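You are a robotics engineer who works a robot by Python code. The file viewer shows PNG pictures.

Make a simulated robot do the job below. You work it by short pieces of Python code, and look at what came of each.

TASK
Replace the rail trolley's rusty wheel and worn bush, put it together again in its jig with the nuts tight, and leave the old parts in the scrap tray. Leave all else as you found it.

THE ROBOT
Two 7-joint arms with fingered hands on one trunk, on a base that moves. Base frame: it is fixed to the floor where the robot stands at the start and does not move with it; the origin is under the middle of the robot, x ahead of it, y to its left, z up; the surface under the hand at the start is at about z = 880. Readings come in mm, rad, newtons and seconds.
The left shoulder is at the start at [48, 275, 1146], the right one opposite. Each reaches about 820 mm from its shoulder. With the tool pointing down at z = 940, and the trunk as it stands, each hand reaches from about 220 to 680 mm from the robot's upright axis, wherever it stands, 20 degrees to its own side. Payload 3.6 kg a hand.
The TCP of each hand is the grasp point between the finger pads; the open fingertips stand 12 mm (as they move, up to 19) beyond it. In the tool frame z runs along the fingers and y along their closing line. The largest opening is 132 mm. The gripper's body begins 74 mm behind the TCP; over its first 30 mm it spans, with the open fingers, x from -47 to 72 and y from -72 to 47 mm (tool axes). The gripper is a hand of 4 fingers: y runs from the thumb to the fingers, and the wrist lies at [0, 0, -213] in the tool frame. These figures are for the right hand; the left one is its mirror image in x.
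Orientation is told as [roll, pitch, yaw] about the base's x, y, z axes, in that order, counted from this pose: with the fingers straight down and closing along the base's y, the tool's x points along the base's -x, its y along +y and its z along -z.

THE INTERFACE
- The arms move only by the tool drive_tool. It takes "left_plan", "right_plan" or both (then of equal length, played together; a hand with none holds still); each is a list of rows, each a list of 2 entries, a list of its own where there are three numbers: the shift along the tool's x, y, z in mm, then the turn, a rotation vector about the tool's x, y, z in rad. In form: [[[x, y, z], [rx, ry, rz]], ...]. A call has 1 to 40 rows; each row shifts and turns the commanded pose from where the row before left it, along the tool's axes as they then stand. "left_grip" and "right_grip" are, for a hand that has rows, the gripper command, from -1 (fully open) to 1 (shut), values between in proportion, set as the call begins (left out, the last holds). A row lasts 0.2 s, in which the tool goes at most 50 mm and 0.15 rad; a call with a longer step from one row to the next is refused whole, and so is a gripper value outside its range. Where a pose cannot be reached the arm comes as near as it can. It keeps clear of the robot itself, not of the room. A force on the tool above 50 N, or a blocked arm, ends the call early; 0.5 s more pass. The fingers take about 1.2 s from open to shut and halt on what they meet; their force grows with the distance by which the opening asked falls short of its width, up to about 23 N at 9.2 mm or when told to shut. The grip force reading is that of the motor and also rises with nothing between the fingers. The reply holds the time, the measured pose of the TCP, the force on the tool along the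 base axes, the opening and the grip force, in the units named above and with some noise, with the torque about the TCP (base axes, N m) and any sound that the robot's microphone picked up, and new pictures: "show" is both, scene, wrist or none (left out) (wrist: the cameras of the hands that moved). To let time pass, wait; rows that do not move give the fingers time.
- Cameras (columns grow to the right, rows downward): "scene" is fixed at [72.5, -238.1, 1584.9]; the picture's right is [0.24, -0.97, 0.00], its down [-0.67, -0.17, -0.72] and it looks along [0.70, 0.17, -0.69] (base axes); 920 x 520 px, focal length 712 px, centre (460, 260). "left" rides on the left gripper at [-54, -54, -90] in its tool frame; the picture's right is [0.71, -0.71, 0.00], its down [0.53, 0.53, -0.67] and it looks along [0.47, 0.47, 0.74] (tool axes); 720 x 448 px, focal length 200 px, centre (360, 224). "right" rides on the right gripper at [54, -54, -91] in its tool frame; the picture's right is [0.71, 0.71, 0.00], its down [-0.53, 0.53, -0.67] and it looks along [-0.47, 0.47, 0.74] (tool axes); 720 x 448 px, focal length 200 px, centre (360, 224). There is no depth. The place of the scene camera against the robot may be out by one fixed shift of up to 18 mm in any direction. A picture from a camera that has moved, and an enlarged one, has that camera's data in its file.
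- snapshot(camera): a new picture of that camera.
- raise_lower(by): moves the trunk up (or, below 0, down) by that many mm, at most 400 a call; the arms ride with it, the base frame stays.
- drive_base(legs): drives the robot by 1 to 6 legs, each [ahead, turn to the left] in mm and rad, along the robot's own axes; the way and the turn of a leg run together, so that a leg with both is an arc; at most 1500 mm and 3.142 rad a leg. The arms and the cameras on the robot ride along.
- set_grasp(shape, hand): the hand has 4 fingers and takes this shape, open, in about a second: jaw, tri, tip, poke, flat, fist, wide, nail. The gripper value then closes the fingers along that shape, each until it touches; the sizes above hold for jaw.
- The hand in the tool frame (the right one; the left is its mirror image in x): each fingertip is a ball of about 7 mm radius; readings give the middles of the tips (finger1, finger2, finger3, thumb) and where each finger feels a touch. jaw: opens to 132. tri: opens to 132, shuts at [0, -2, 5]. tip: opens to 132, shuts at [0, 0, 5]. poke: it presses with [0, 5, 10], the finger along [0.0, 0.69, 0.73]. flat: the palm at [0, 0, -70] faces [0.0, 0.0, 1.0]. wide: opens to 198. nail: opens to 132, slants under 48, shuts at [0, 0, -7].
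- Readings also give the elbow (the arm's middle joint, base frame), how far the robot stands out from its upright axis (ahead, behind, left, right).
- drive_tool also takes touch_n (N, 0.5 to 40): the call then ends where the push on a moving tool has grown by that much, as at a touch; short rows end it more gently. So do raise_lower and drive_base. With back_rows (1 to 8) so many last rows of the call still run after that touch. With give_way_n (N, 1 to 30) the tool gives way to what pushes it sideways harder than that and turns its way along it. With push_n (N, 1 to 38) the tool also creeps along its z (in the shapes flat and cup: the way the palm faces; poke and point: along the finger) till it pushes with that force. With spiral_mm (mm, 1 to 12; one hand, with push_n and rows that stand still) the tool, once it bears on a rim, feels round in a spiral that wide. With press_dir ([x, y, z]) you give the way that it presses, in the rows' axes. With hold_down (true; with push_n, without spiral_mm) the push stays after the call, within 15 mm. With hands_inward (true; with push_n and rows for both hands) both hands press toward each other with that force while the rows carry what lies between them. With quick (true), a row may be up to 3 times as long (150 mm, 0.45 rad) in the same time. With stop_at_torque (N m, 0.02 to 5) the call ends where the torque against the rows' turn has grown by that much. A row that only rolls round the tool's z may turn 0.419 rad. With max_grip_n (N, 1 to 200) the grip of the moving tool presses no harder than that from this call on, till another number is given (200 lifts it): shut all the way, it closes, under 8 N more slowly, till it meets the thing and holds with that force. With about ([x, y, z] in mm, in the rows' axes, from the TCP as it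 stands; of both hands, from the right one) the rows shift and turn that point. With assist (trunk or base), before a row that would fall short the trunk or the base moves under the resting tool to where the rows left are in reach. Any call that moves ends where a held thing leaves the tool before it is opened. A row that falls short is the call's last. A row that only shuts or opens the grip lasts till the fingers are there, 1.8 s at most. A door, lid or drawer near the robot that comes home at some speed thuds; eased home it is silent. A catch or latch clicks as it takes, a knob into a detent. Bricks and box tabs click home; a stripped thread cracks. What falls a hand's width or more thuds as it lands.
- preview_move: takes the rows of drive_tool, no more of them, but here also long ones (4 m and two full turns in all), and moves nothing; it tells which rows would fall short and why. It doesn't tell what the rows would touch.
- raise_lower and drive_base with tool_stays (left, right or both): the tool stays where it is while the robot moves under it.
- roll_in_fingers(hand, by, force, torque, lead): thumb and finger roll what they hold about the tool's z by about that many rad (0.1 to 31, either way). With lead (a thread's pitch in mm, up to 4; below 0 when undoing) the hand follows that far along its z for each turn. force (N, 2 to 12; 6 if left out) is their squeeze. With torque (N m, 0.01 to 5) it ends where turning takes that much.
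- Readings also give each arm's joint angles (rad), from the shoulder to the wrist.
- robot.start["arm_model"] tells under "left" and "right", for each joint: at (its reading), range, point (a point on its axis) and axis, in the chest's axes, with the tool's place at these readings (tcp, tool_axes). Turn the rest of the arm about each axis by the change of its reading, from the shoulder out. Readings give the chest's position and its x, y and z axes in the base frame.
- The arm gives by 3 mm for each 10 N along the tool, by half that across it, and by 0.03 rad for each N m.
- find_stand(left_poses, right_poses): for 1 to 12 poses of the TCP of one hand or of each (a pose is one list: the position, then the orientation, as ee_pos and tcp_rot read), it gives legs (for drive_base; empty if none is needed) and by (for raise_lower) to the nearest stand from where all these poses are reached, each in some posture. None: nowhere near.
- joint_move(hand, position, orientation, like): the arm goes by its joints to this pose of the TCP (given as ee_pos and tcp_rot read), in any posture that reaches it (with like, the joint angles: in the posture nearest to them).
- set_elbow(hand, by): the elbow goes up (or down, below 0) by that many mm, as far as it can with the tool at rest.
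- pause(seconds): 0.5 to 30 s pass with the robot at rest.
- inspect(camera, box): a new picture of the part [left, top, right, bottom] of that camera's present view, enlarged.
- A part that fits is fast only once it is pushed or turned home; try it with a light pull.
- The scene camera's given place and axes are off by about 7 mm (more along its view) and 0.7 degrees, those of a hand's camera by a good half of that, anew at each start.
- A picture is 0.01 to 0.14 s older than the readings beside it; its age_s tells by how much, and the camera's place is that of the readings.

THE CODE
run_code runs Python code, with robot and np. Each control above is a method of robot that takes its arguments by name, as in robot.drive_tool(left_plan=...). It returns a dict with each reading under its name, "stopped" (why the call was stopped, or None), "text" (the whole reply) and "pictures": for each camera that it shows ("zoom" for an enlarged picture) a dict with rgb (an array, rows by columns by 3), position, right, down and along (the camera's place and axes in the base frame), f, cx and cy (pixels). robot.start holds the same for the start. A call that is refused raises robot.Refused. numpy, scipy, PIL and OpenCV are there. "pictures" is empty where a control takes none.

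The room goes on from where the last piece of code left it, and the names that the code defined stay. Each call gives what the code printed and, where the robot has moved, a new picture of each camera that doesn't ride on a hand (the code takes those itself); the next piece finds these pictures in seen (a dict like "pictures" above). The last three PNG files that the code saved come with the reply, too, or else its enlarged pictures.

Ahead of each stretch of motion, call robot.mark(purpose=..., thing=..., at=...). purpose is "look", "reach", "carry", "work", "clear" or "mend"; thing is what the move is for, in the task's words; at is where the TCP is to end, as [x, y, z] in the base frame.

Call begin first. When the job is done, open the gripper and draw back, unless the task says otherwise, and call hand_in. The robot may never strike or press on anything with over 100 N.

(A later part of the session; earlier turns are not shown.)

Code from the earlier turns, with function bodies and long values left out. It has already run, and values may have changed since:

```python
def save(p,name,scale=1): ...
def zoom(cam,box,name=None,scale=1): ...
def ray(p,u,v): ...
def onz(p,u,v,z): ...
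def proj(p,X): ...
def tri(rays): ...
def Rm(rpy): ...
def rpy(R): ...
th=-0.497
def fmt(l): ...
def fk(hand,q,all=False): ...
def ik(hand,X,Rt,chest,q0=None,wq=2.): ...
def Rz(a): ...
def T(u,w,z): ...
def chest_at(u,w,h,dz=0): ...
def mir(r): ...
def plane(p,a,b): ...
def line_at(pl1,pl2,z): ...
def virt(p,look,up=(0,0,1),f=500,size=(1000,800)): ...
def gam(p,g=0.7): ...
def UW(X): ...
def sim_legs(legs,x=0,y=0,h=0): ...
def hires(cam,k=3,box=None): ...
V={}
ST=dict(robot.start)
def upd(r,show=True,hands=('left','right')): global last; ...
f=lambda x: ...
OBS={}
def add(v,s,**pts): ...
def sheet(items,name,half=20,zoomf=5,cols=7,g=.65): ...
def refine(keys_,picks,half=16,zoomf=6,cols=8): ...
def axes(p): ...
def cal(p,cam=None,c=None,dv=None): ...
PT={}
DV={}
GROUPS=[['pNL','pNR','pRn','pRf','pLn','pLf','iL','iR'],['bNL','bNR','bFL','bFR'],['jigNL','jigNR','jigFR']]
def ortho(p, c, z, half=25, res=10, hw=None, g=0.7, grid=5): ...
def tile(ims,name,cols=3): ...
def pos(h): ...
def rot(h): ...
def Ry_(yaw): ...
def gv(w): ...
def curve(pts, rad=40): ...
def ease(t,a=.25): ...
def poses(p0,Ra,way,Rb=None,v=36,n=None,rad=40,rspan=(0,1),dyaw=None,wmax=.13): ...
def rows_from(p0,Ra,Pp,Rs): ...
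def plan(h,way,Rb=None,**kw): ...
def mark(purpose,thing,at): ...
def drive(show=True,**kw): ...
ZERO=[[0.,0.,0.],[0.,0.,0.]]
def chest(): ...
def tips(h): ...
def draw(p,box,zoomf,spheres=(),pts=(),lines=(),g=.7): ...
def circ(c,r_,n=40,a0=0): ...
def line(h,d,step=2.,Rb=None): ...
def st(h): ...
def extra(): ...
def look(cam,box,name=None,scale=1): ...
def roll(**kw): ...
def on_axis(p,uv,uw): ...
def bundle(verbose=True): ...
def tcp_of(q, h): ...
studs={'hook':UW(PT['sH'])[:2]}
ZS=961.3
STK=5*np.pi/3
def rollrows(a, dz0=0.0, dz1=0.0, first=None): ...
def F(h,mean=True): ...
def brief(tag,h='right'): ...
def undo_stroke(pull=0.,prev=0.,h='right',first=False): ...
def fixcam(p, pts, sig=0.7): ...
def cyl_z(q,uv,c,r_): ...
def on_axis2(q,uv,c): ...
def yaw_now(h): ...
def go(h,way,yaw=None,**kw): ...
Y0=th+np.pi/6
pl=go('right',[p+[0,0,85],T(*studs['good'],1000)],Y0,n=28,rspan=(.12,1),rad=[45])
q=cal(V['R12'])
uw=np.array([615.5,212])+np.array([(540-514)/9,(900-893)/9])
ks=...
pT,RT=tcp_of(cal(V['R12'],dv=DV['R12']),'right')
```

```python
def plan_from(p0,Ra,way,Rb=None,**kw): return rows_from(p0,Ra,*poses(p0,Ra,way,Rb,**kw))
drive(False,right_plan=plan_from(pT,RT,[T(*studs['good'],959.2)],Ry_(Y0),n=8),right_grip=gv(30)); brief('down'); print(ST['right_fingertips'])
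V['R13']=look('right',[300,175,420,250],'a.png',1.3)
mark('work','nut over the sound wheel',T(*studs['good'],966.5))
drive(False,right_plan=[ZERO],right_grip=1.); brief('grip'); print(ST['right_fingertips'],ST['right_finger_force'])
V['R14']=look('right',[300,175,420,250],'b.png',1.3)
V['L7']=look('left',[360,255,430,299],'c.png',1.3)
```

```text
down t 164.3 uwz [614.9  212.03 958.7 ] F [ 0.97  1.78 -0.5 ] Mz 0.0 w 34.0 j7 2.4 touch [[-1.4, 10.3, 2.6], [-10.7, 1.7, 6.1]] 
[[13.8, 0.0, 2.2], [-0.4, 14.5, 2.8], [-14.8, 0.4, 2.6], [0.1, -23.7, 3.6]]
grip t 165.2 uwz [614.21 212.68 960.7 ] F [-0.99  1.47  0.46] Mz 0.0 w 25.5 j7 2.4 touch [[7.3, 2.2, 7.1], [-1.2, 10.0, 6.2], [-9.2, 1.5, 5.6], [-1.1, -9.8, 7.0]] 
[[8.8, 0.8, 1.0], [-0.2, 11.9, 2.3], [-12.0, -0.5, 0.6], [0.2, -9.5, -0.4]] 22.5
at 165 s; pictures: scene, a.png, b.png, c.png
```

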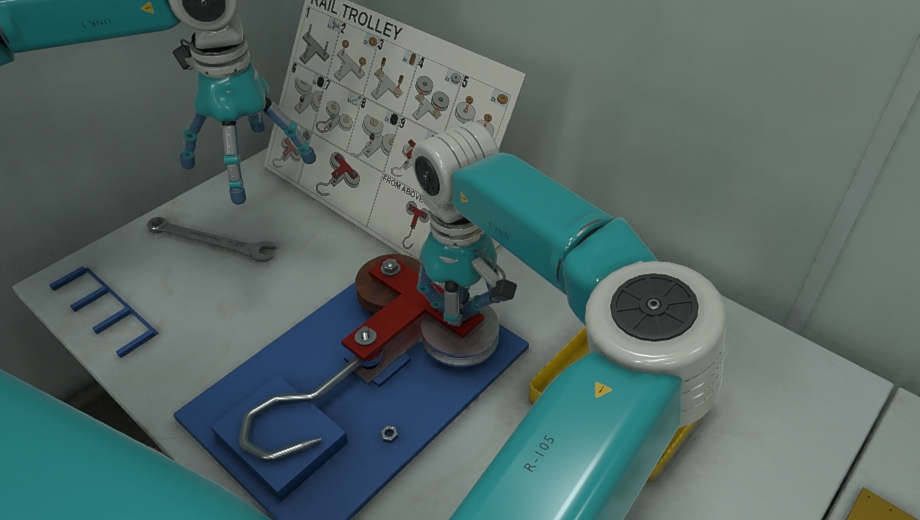

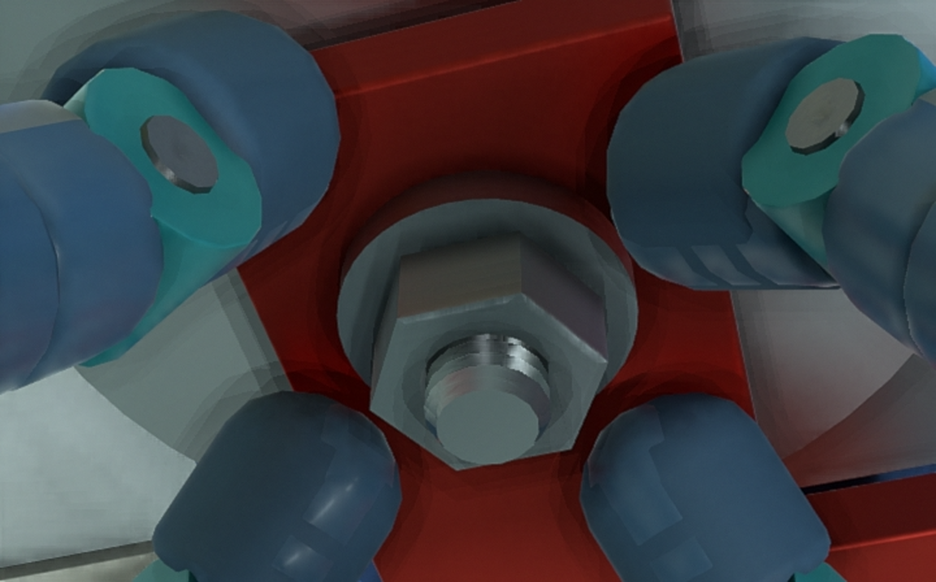

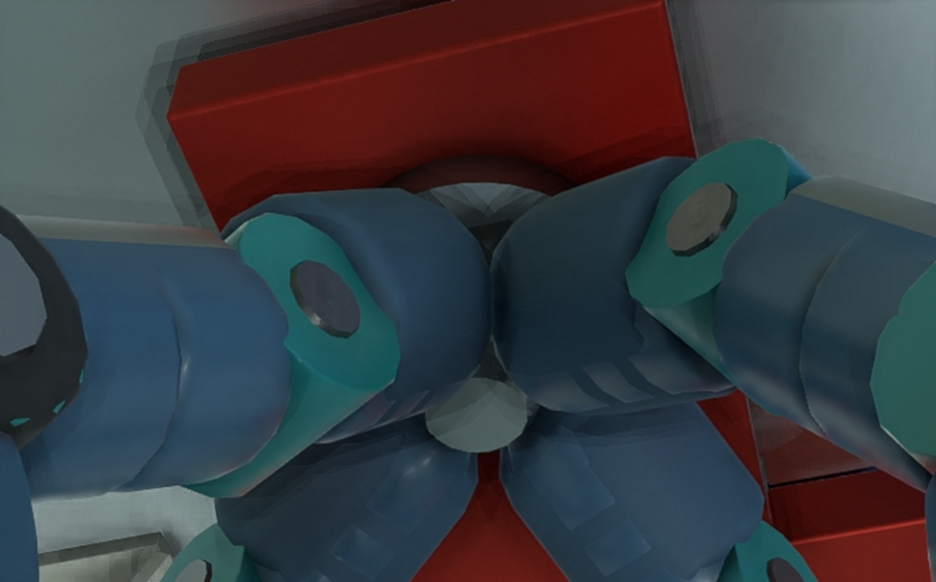

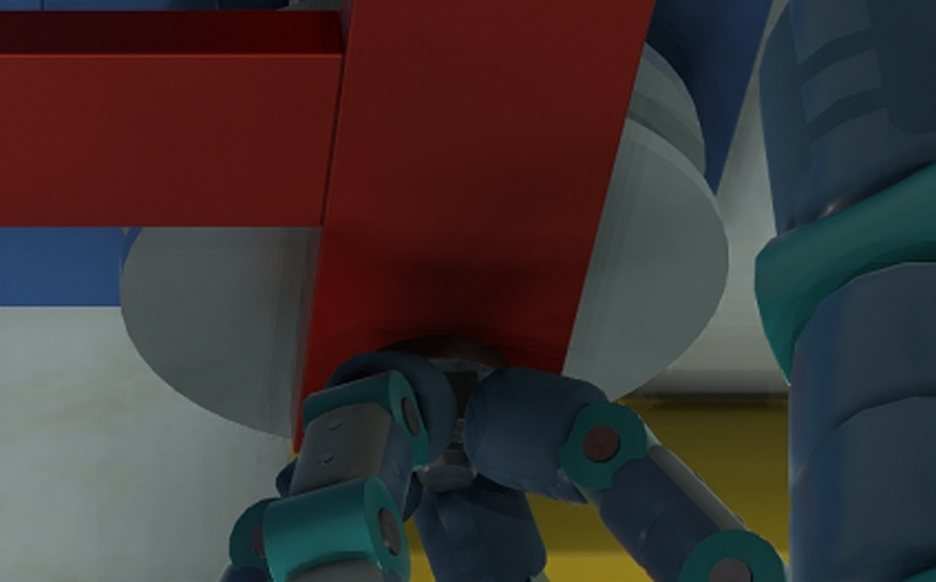

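```python
drive(False,right_plan=[[[0,0,0],[0,0,-.06]]]*3+rollrows(-(STK-.18),0,0),stop_at_torque=.15); brief('undo'); print(ST['right_fingertips'],yaw_now('right'))
V['R14']=look('right',[300,175,420,250],'b.png',1.3)
```

```text
undo t 169.0 uwz [615.62 215.95 962.3 ] F [0.39 3.06 3.8 ] Mz 0.0 w 25.1 j7 -2.824 touch [[6.8, 2.7, 6.5], [-0.9, 8.4, 5.7], [-9.8, 2.0, 5.9], [-0.6, -10.3, 6.3]] 
[[8.8, 0.8, 1.0], [-0.2, 11.9, 2.3], [-12.0, -0.5, 0.6], [0.2, -9.5, -0.4]] 5.261185307179586
at 169 s; pictures: scene, b.png
```

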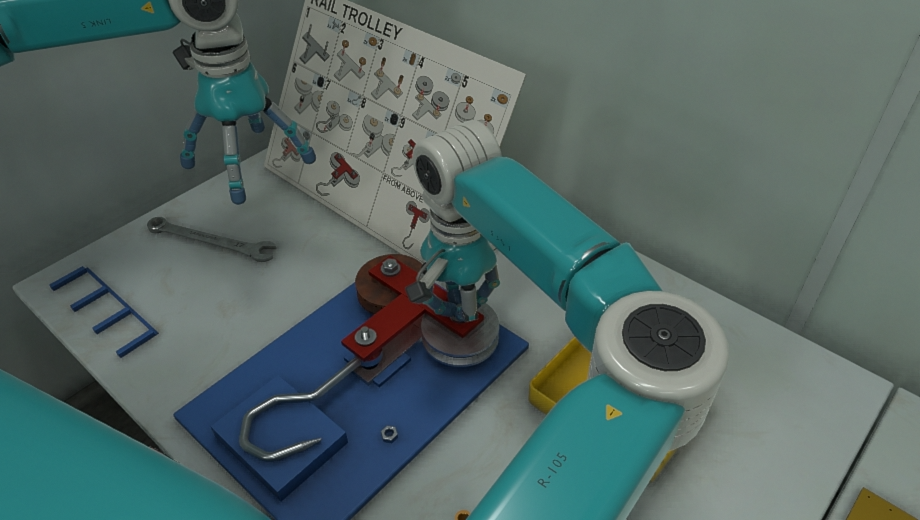

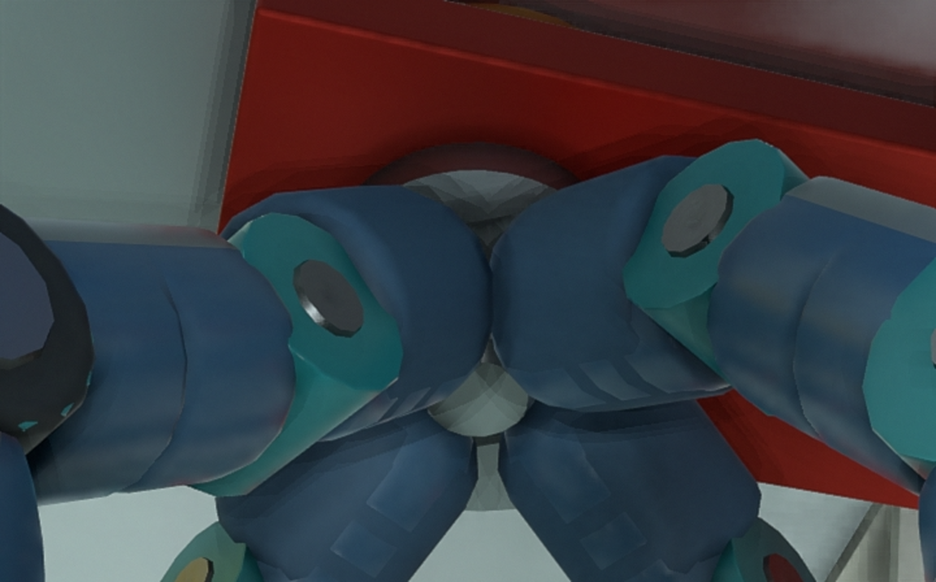

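```python
OPEN=gv(33)
def undo_stroke(h='right',z0=-.7,z1=-.55):
    drive(False,**{h+'_plan':[ZERO]+rollrows(STK),h+'_grip':OPEN}); a=(ST[h+'_grip_width'],[t for t in (last.get(h+'_touch') or []) if t],F(h))
    drive(False,**{h+'_plan':[ZERO]+rollrows(-STK,z0,z1),h+'_grip':1.}); print(a); brief('undo',h)
undo_stroke()
V['R14']=look('right',[300,175,420,250],'b.png',1.)
```

```text
(31.7, [], array([-0.33,  0.39,  0.9 ]))
undo t 176.8 uwz [615.6  213.89 961.8 ] F [ 3.1  -0.48  1.3 ] Mz -0.04 w 12.3 j7 -2.82 touch [[12.1, -1.2, 12.3], [1.3, 10.4, 9.5], [-11.6, -0.1, 12.4], [-1.2, -8.5, 5.8]]
at 177 s; pictures: scene, b.png
```

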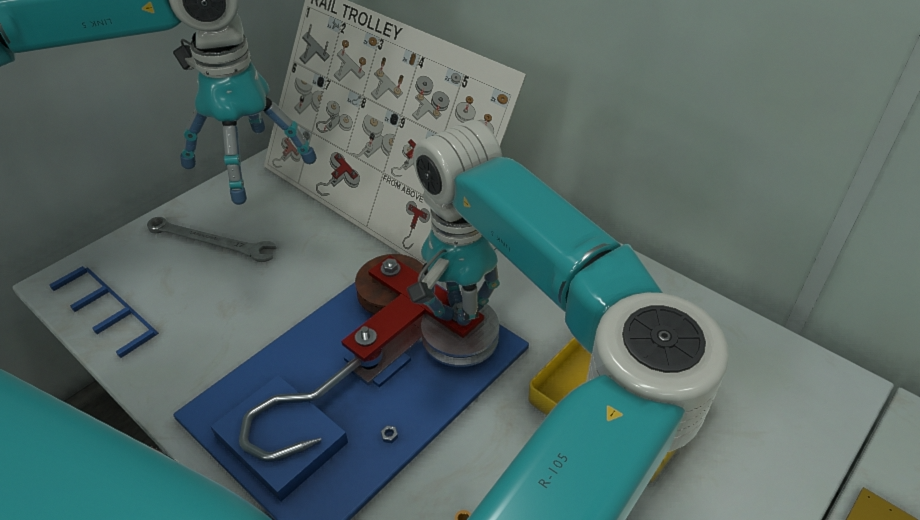

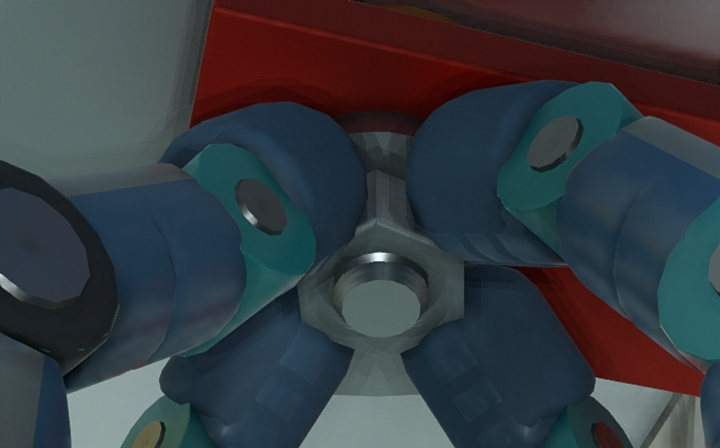

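```python
print(ST['right_fingertips'])
def undo_stroke(h='right',z0=-.7,z1=-.55,up=0.,pic=None):
    drive(False,**{h+'_plan':[ZERO]+rollrows(STK,-up),h+'_grip':OPEN}); a=(ST[h+'_grip_width'],[t for t in (last.get(h+'_touch') or []) if t],F(h))
    if pic: V['back']=look(h,[300,175,420,250],pic,1.)
    drive(False,**{h+'_plan':[ZERO]+rollrows(-STK,z0,z1),h+'_grip':1.}); print(a); brief('undo',h); print(ST[h+'_fingertips'])
undo_stroke(up=1.3,pic='a.png')
V['R14']=look('right',[300,175,420,250],'b.png',1.)
```

```text
[[13.1, 0.4, 6.6], [0.2, 12.9, 4.8], [-13.9, 0.0, 5.3], [-0.4, -11.9, 5.3]]
(33.9, [], array([-0.1 ,  0.18, -0.2 ]))
undo t 184.9 uwz [615.45 214.37 963.1 ] F [-1.19  0.72  0.1 ] Mz 0.0 w 12.6 j7 -2.819 touch [[8.8, 0.5, 7.7], [1.1, 10.4, 4.5], [-10.8, -1.2, 6.8], [0.3, -8.6, 4.4]] 
[[11.1, 0.1, 6.0], [0.2, 12.8, 5.7], [-14.3, 0.5, 5.0], [0.2, -11.7, 4.2]]
at 185 s; pictures: scene, a.png, b.png
```

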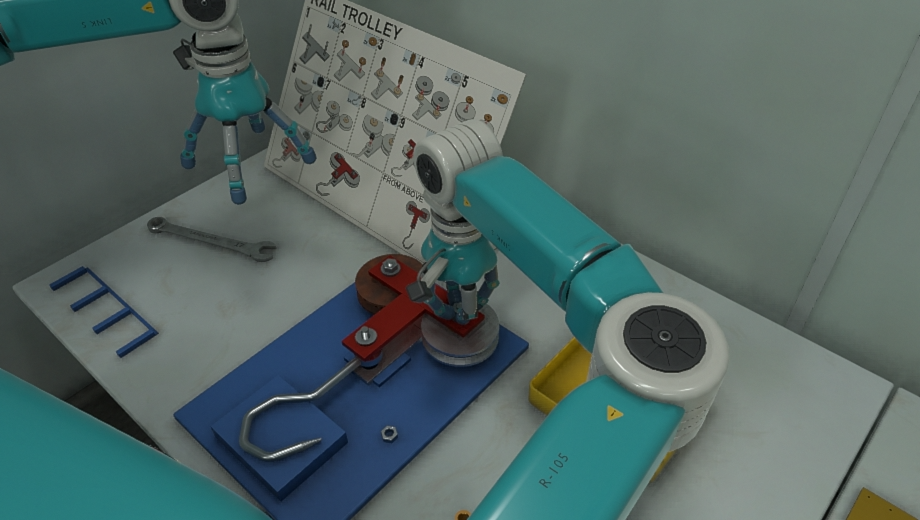

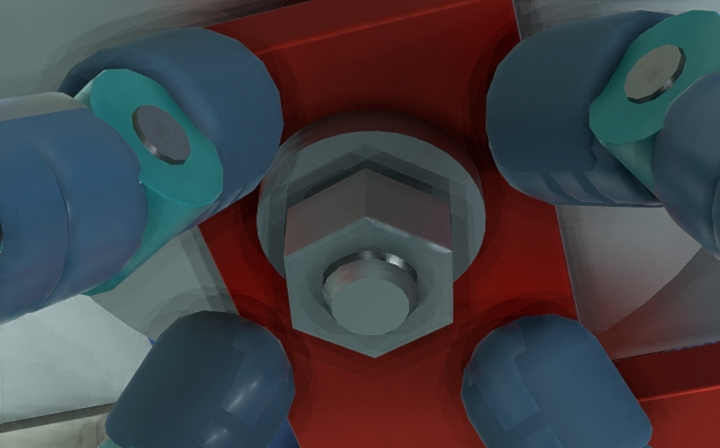

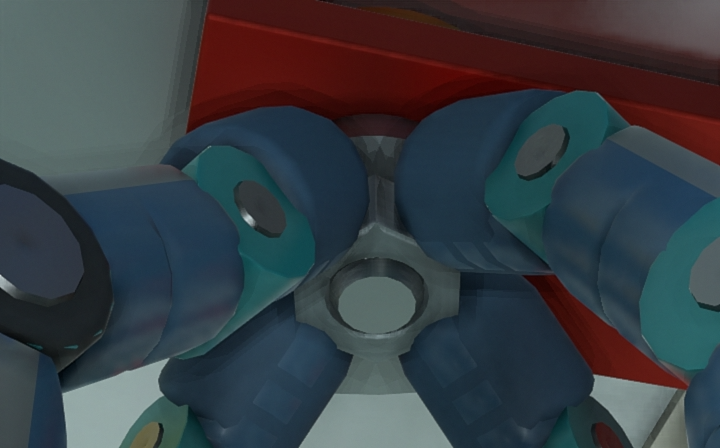

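```python
undo_stroke(up=.8); undo_stroke(); undo_stroke()
drive(False,right_plan=[[[0,0,-1.5],[0,0,0]]]*3,touch_n=5); brief('lift')
V['R14']=look('right',[300,175,420,250],'b.png',1.)
```

```text
(33.0, [], array([ 0.31, -1.2 ,  0.  ]))
undo t 193.1 uwz [614.88 213.95 964.2 ] F [ 0.51 -0.52 -1.3 ] Mz 0.0 w 14.2 j7 -2.82 touch [[8.6, 0.5, 4.4], [0.7, 9.4, 3.6], [-8.2, -1.4, 4.9], [-1.7, -9.4, 4.0]] 
[[12.0, -0.3, 4.7], [0.3, 13.7, 3.6], [-12.1, 0.8, 4.1], [-0.6, -12.8, 4.5]]
(33.6, [], array([-0.28,  0.3 ,  0.1 ]))
undo t 201.5 uwz [613.61 213.15 966.9 ] F [ 0.18  0.1  -0.5 ] Mz 0.02 w 12.3 j7 -2.819 touch [[6.9, 0.9, 5.3], [0.4, 10.2, 3.8], [-9.0, -1.3, 4.8], [-0.8, -9.3, 4.2]] 
[[11.1, 0.2, 4.9], [0.2, 12.9, 5.2], [-13.2, 0.1, 3.9], [0.5, -11.0, 5.0]]
(34.0, [], array([-0.12,  0.85,  0.4 ]))
undo t 209.9 uwz [616.08 211.53 967.9 ] F [-0.4   1.15 -0.7 ] Mz -0.06 w 13.1 j7 -2.826 touch [[9.4, 1.7, 4.1], [0.8, 8.8, 5.6], [-8.9, -0.9, 5.4], [-0.9, -9.0, 5.1]] 
[[12.3, 0.1, 3.7], [-0.1, 12.6, 5.0], [-12.2, -0.4, 5.5], [0.2, -11.5, 5.4]]
lift t 211.0 uwz [616.05 213.68 972.2 ] F [-0.51 -0.96 -0.8 ] Mz 0.02 w 12.9 j7 -2.826 touch [[9.8, 1.4, 4.3], [0.8, 9.2, 5.3], [-9.6, -0.9, 5.5], [-0.4, -8.8, 5.8]]
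at 211 s; pictures: scene, b.png
```

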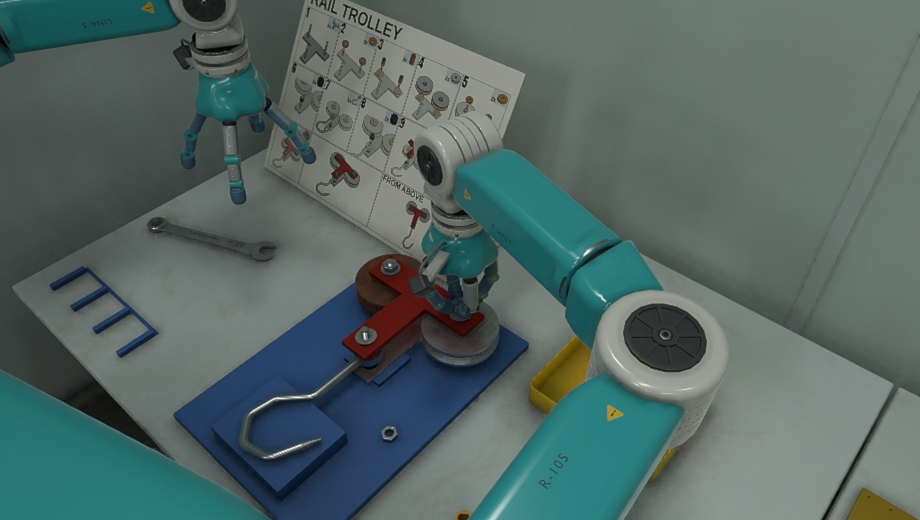

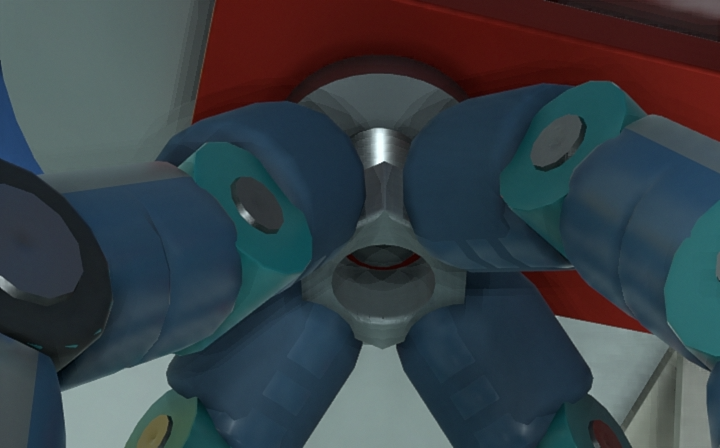

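```python
ZJ=891.3; YQ=th+5*np.pi/4
def set_down(h,dist,n=3.,step=1.5):
    k=int(np.ceil(dist/step)); drive(False,**{h+'_plan':[[[0,0,step],[0,0,0]]]*k},touch_n=n); brief('touch',h)
u_,w_=510,182
mark('carry','second nut',T(u_,w_,ZJ+12.3))
p=pos('right')
pl=go('right',[p+[0,0,20],T(u_,w_,990),T(u_,w_,ZJ+19)],YQ,n=20,rspan=(0.08,.9),rad=[10,45])
print(max(np.linalg.norm(r[1]) for r in pl))
drive(False,right_plan=pl); brief('carry')
set_down('right',10)
V['R15']=look('right',[300,175,420,250],'b.png',1.)
```

```text
0.14863381707269305
carry t 215.5 uwz [509.84 182.35 910.7 ] F [ 0.15 -0.49  0.1 ] Mz -0.01 w 11.9 j7 -0.623 touch [[9.0, 1.3, 5.7], [1.0, 9.5, 5.2], [-8.8, -0.6, 5.0], [-1.0, -9.3, 5.0]] 
touch t 217.3 uwz [509.59 181.76 903.9 ] F [-0.01  0.45  1.2 ] Mz -0.01 w 13.0 j7 -0.625 touch [[8.7, 1.1, 4.7], [0.3, 8.3, 4.8], [-9.3, -1.0, 6.0], [-1.3, -9.2, 5.2]] stopped in row 6 (right hand): the force on the tool changed by as much as was asked; the commanded pose now lies on the row's line, as far along as the tool got
at 217 s; pictures: scene, b.png
```

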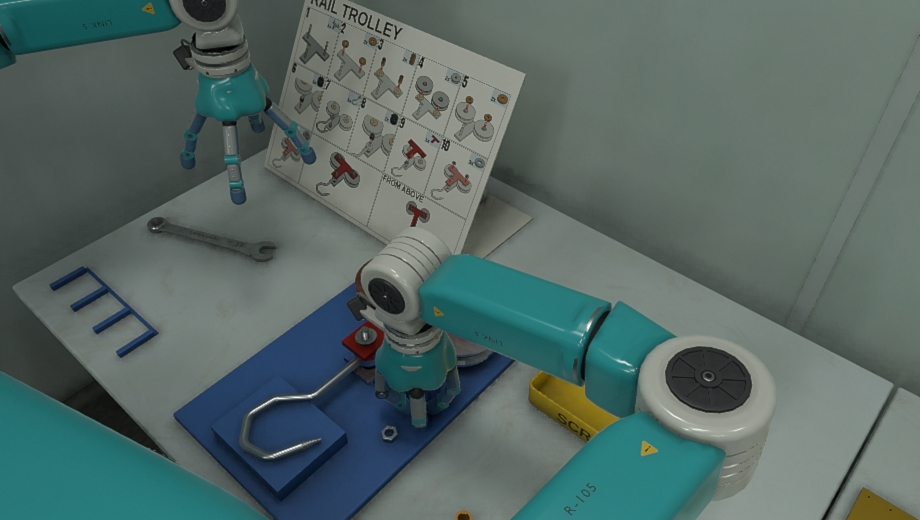

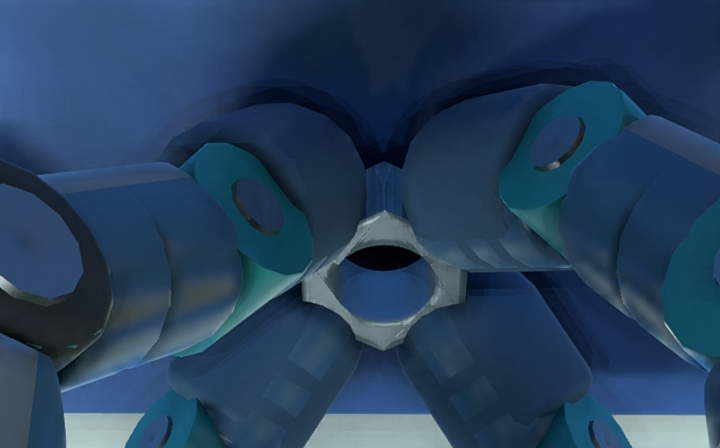

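```python
mark('clear','second nut',T(510,182,930))
drive(False,right_plan=[ZERO],right_grip=OPEN); brief('open')
V['R15']=look('right',[300,175,420,250],'a.png',1.)
YR=th+np.pi/12
mark('reach','nut over the rusty wheel',T(*studs['rusty'],962))
p=pos('right')
pl=go('right',[p+[0,0,95],T(*studs['rusty'],1000),T(*studs['rusty'],990)],YR,n=38,rspan=(0.06,1),rad=[45,10])
print(max(np.linalg.norm(r[1]) for r in pl)); print(robot.preview_move(right_plan=pl)['text'])
Pp,Rs=poses(p,rot('right'),[p+[0,0,95],T(*studs['rusty'],1000),T(*studs['rusty'],990)],Ry_(YR),dyaw=YR-yaw_now('right'),n=38,rspan=(0.06,1),rad=[45,10])
for a,b in list(zip(Pp,Rs))[2::4]: print(UW(a),round(np.degrees(rpy(b)[2]-th)),UW(a+b@[57,-60,-89]))
```

```text
open t 218.8 uwz [509.   182.01 903.5 ] F [0.11 0.   1.39] Mz 0.01 w 36.2 j7 -0.623 touch [] 
0.13681921208574896
every row is in reach
right fingertips at the last pose, as now bent (base frame): [[684.0, 3.0, 989.0], [705.0, 19.0, 989.0], [720.0, -6.0, 989.0], [695.0, -22.0, 988.0]]
[509.   182.01 907.99] -135 [507.19 264.87 996.88]
[509.   182.01 927.97] -145 [ 520.97  264.02 1016.86]
[509.35 182.5  962.77] 192 [ 553.13  252.85 1051.68]
[520.45 198.3  993.5 ] 160 [ 594.42  235.61 1082.42]
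[541.8  228.7  998.96] 129 [ 624.36  222.07 1087.9 ]
[563.62 259.75 999.27] 98 [ 630.65  211.14 1088.22]
[585.43 290.81 999.58] 66 [ 617.38  214.43 1088.55]
[605.45 319.31 999.86] 37 [ 595.33  237.16 1088.85]
[615.26 333.27 994.49] 19 [ 580.83  258.01 1083.49]
at 219 s; pictures: scene, a.png
```

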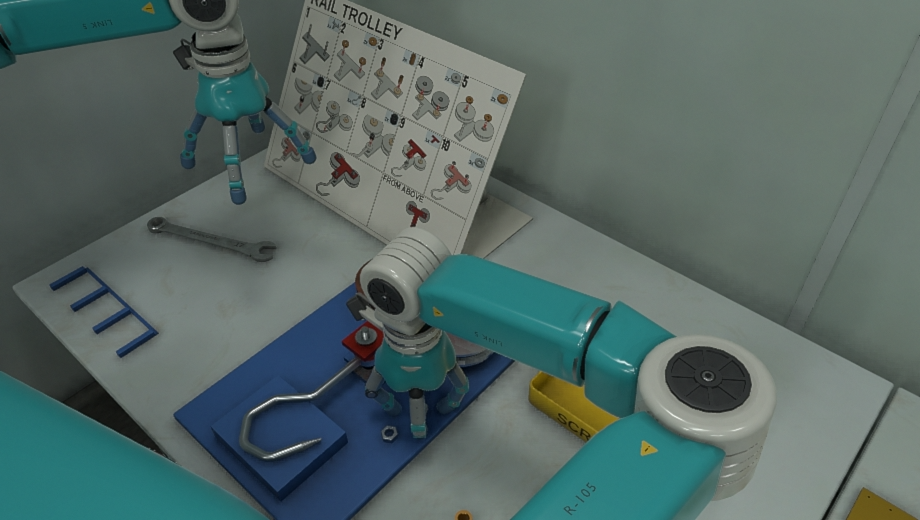

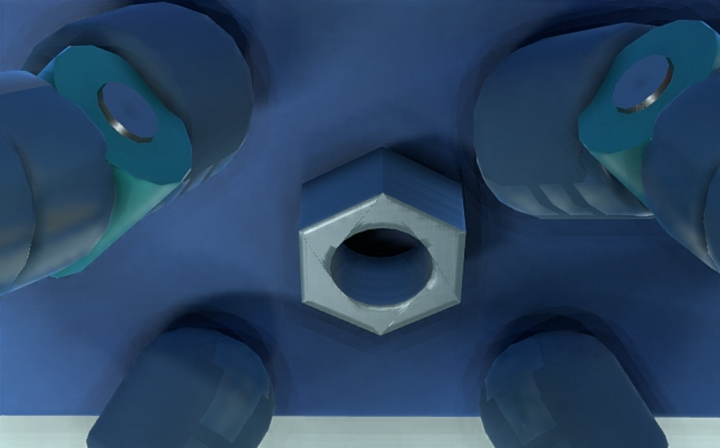

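```python
drive(False,right_plan=pl,left_plan=[ZERO]*len(pl),left_grip=gv(84)); brief('over'); brief('left','left'); print(UW(np.array(ST['left_elbow'])),ST['left_fingertips'])
V['R16']=look('right',[270,140,450,252],'b.png',1.6)
q=cal(V['R16']); print([ (k,proj(q,PT[k])*1.6) for k in ('sR','pLn','pLf','iL')])
```

```text
over t 227.6 uwz [615.6  333.23 991.5 ] F [-0.23  0.22  0.2 ] Mz 0.0 w 34.8 j7 2.513 touch [] 
left t 227.6 uwz [ 550.45  504.71 1078.2 ] F [-0.19  0.35  0.  ] Mz 0.0 w 84.2 j7 1.367 touch [] 
[ 293.41  640.71 1269.2 ] [[-48.8, 0.0, 5.0], [-0.2, 48.3, 5.4], [48.5, 0.1, 5.1], [0.3, -48.3, 5.2]]
[('sR', array([595.87, 369.95])), ('pLn', array([817.74, 351.04])), ('pLf', array([551.1 , 474.08])), ('iL', array([ 574.34, -102.29]))]
at 228 s; pictures: scene, b.png
```

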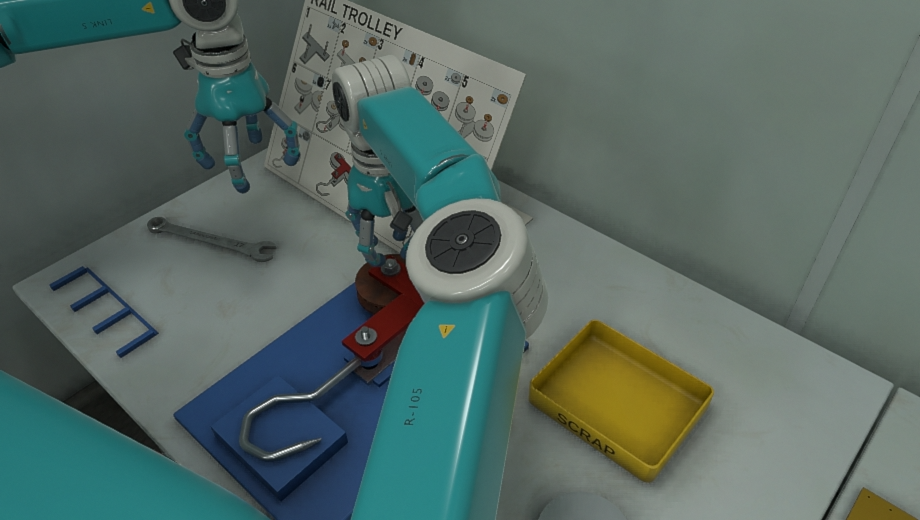

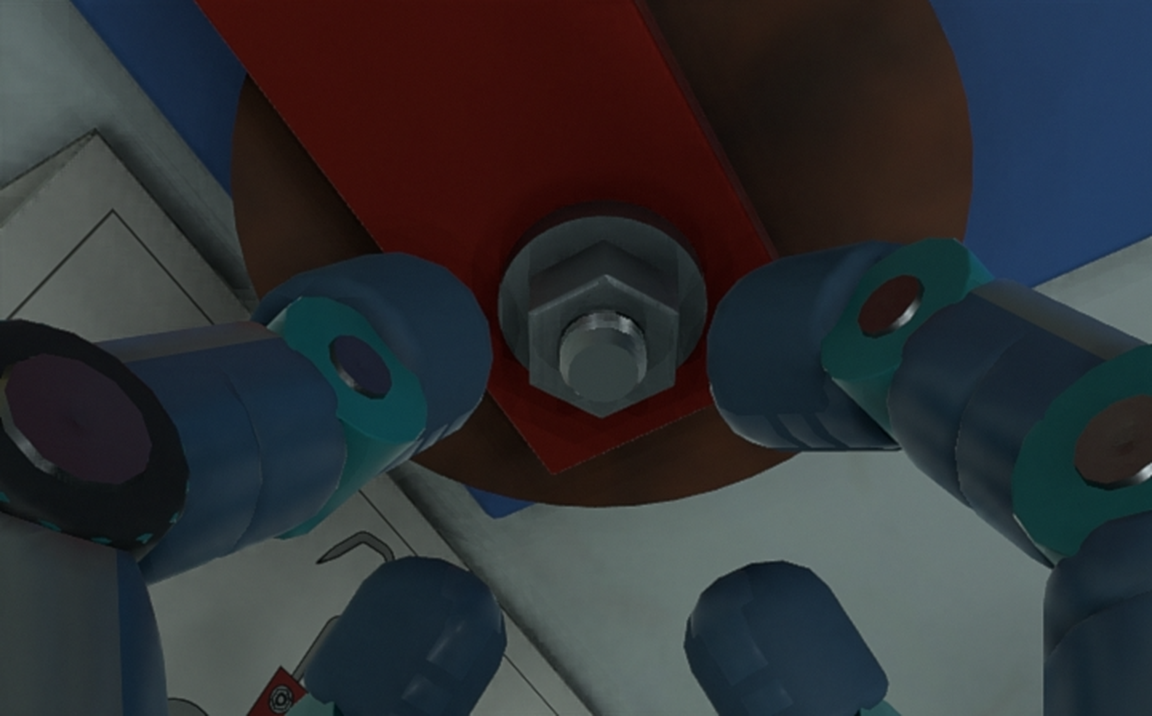

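```python
q=fixcam(V['R16'],[(PT['sR'],np.array([602,371])/1.6),(PT['pLf'],np.array([555,475])/1.6)])
pT,RT=tcp_of(q,'right'); print(UW(pT),rpy(RT)*1e3,YR)
pT[2]=(pT[2]+990+991.5)/3
drive(False,right_plan=plan_from(pT,RT,[T(*studs['rusty'],961.3)],Ry_(YR),n=5)); brief('down')
V['R17']=look('right',[300,175,420,250],'a.png',1.)
mark('work','nut over the rusty wheel',T(*studs['rusty'],968))
drive(False,right_plan=[ZERO]+rollrows(-STK,-.3,-.5),right_grip=1.); brief('undo'); print(ST['right_fingertips'])
V['R18']=look('right',[300,175,420,250],'b.png',1.)
```

```text
[615.99 333.03 992.59] [  -1.84    0.93 -239.32] -0.2352006122008506
down t 229.2 uwz [615.25 332.81 961.8 ] F [ 0.59 -0.25 -0.4 ] Mz 0.0 w 34.8 j7 2.524 touch [] 
undo t 233.4 uwz [616.73 334.07 970.2 ] F [ 6.43  3.03 14.  ] Mz -0.08 w 9.5 j7 -2.697 touch [[5.1, -1.1, 8.9], [0.1, 2.7, 4.3], [-4.8, -1.6, 7.5]] 
[[7.1, -0.5, 2.8], [0.4, 5.6, 2.0], [-5.9, 0.7, 2.7], [-0.2, -2.0, -0.6]]
at 233 s; pictures: scene, a.png, b.png
```

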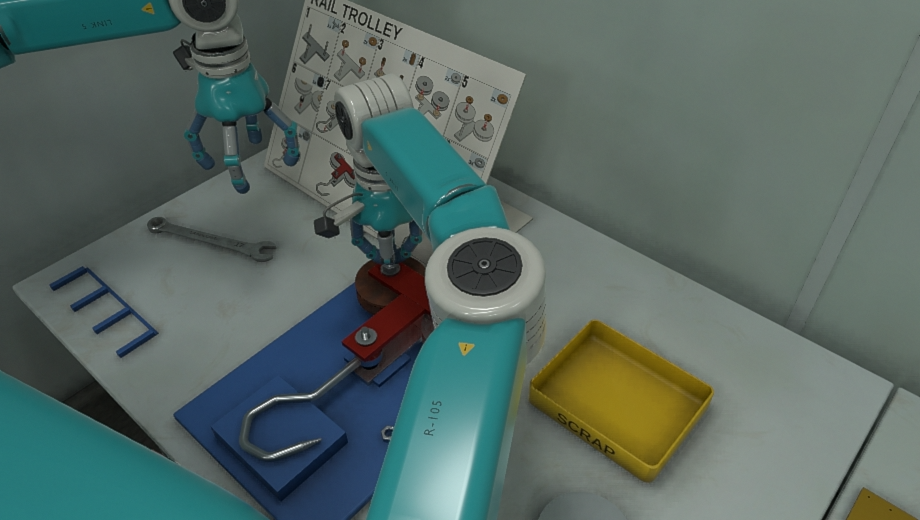

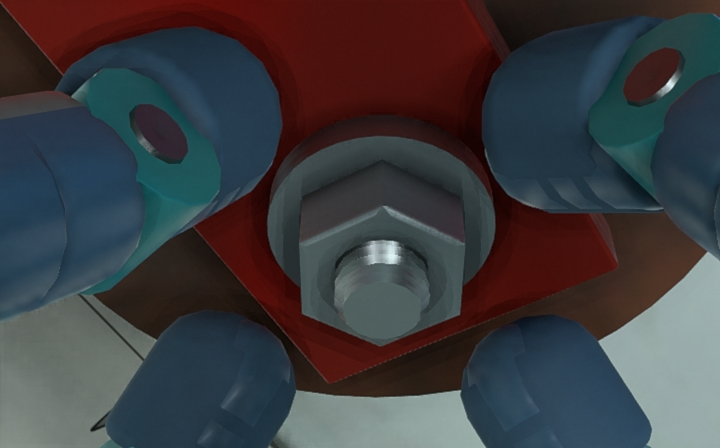

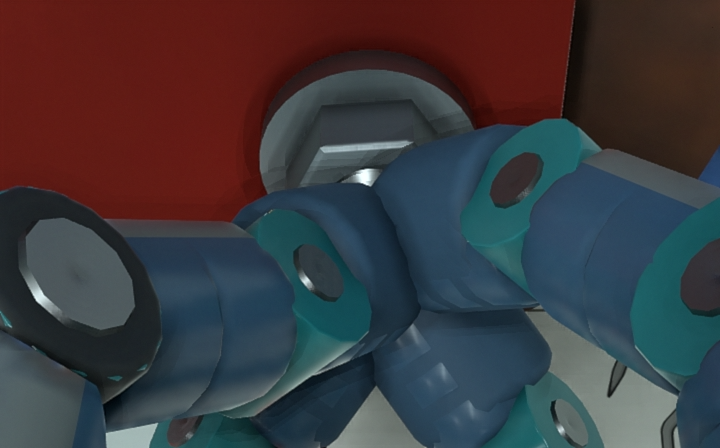

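```python
mark('mend','nut over the rusty wheel',T(*studs['rusty'],959.8))
drive(False,right_plan=[[[0,0,-3.],[0,0,0]],[[0,0,-2.],[0,0,0]],ZERO]+rollrows(STK,2,2)+[[[0,0,2.],[0,0,0]],[[0,0,1.3],[0,0,0]]],right_grip=OPEN); brief('back'); print(ST['right_fingertips'])
V['R17']=look('right',[300,175,420,250],'a.png',1.3)
```

```text
back t 237.4 uwz [614.57 331.76 960.9 ] F [ 0.23 -0.22  0.5 ] Mz -0.02 w 32.4 j7 2.525 touch [] 
[[22.5, -0.3, 4.6], [0.5, 22.6, 4.9], [-22.9, 0.6, 4.2], [0.3, -22.7, 6.2]]
at 237 s; pictures: scene, a.png
```

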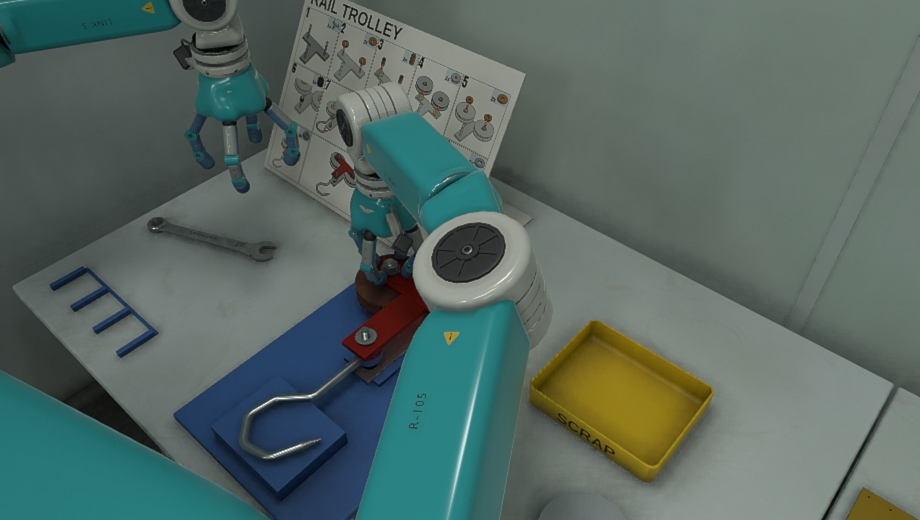

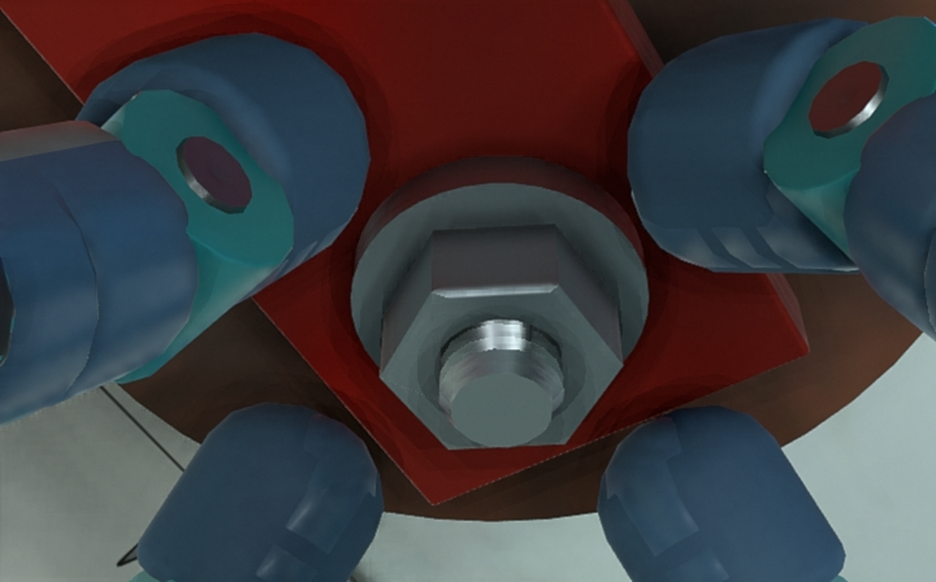

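```python
mark('work','nut over the rusty wheel',T(*studs['rusty'],968))
drive(False,right_plan=[[[0,0,1.],[0,0,0]]]+[ZERO]*3,right_grip=1.,max_grip_n=10); brief('grip'); print(ST['right_fingertips'],ST['right_finger_force'])
V['R18']=look('right',[300,175,420,250],'b.png',1.)
```

```text
grip t 238.7 uwz [614.24 331.12 961.8 ] F [-0.12  0.01  2.03] Mz -0.03 w 12.0 j7 2.522 touch [[8.4, 0.9, 5.1], [-1.7, 10.8, 8.2], [-10.3, 2.9, 9.6], [-0.4, -5.8, 4.9]] 
[[11.1, -0.4, 5.8], [0.2, 13.4, 4.5], [-10.4, -0.6, 4.1], [0.0, -9.6, 3.4]] 6.3
at 239 s; pictures: scene, b.png
```

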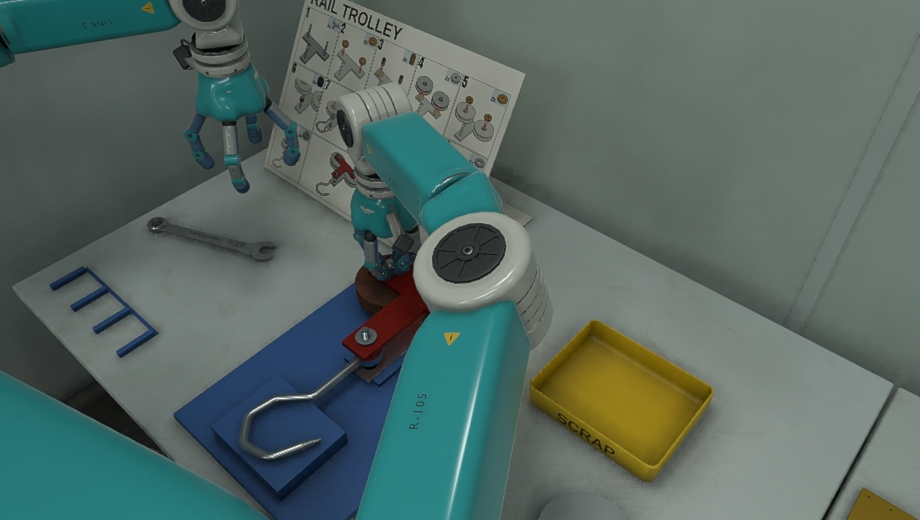

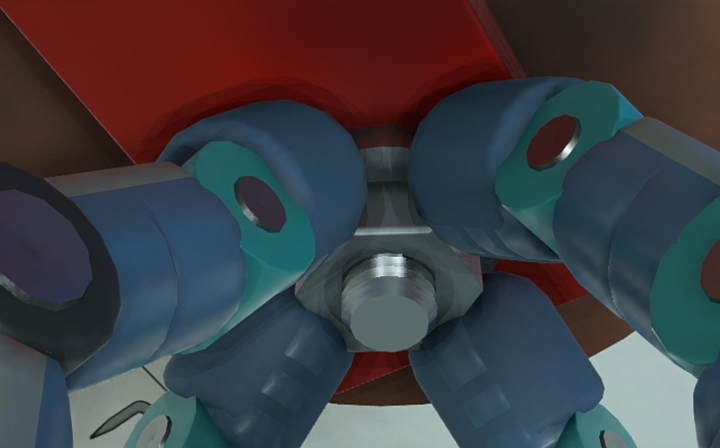

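```python
drive(False,right_plan=rollrows(-STK,0,-.6)); brief('undo'); print(ST['right_fingertips'])
V['R18']=look('right',[300,175,420,250],'b.png',1.)
```

```text
undo t 241.9 uwz [614.52 334.8  969.2 ] F [ 0.98  1.33 17.2 ] Mz -0.02 w 11.7 j7 -2.686 touch [[0.2, 3.9, 6.4], [-1.3, -3.4, 5.9]] 
[[11.9, 0.2, 4.5], [0.4, 7.8, 2.0], [-11.9, 0.0, 4.1], [-0.1, -5.8, 2.4]]
at 242 s; pictures: scene, b.png
```

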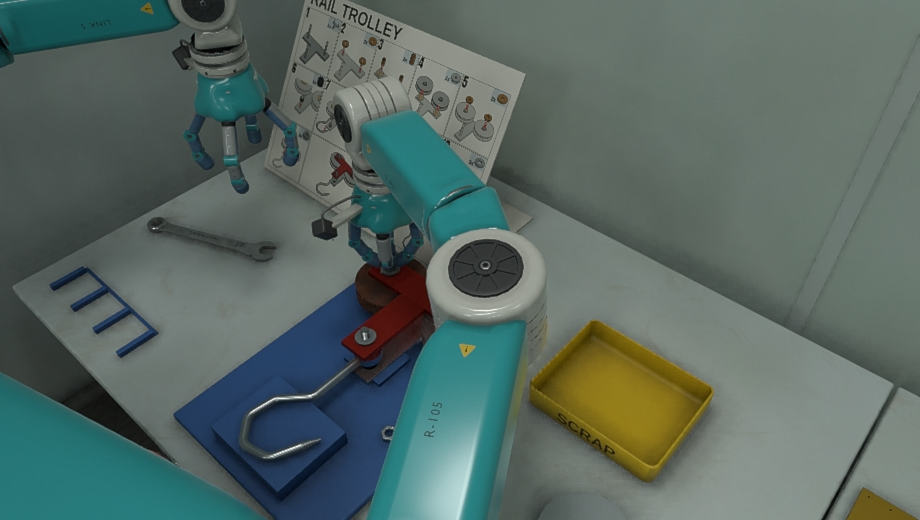

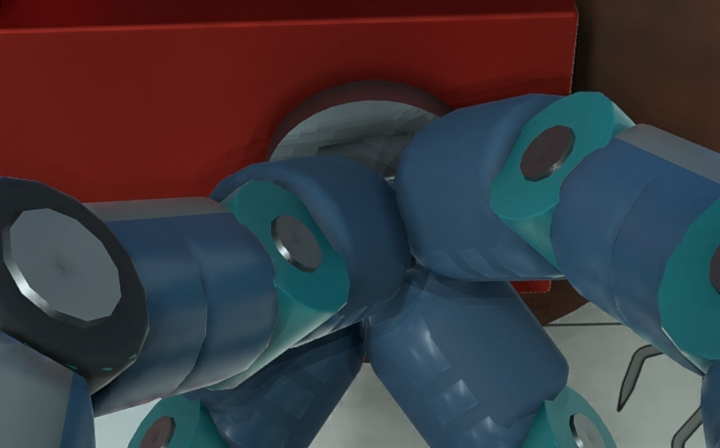

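```python
mark('mend','nut over the rusty wheel',T(*studs['rusty'],975))
drive(False,right_plan=[[[0,0,-6.],[0,0,0]],[[0,0,-5.],[0,0,0]],[[0,0,-3.],[0,0,0]]]+rollrows(STK),right_grip=OPEN); brief('back'); print(ST['right_fingertips'])
V['R17']=look('right',[300,175,420,250],'a.png',1.3)
V['L7']=look('left',[370,225,430,263],'c.png',1.3)
```

```text
back t 245.6 uwz [616.   333.11 974.6 ] F [-0.77  0.38 -0.3 ] Mz 0.0 w 34.0 j7 2.527 touch [] 
[[22.8, -0.3, 4.8], [0.2, 23.3, 5.4], [-23.0, 0.3, 5.1], [-0.3, -23.3, 5.8]]
at 246 s; pictures: scene, a.png, c.png
```

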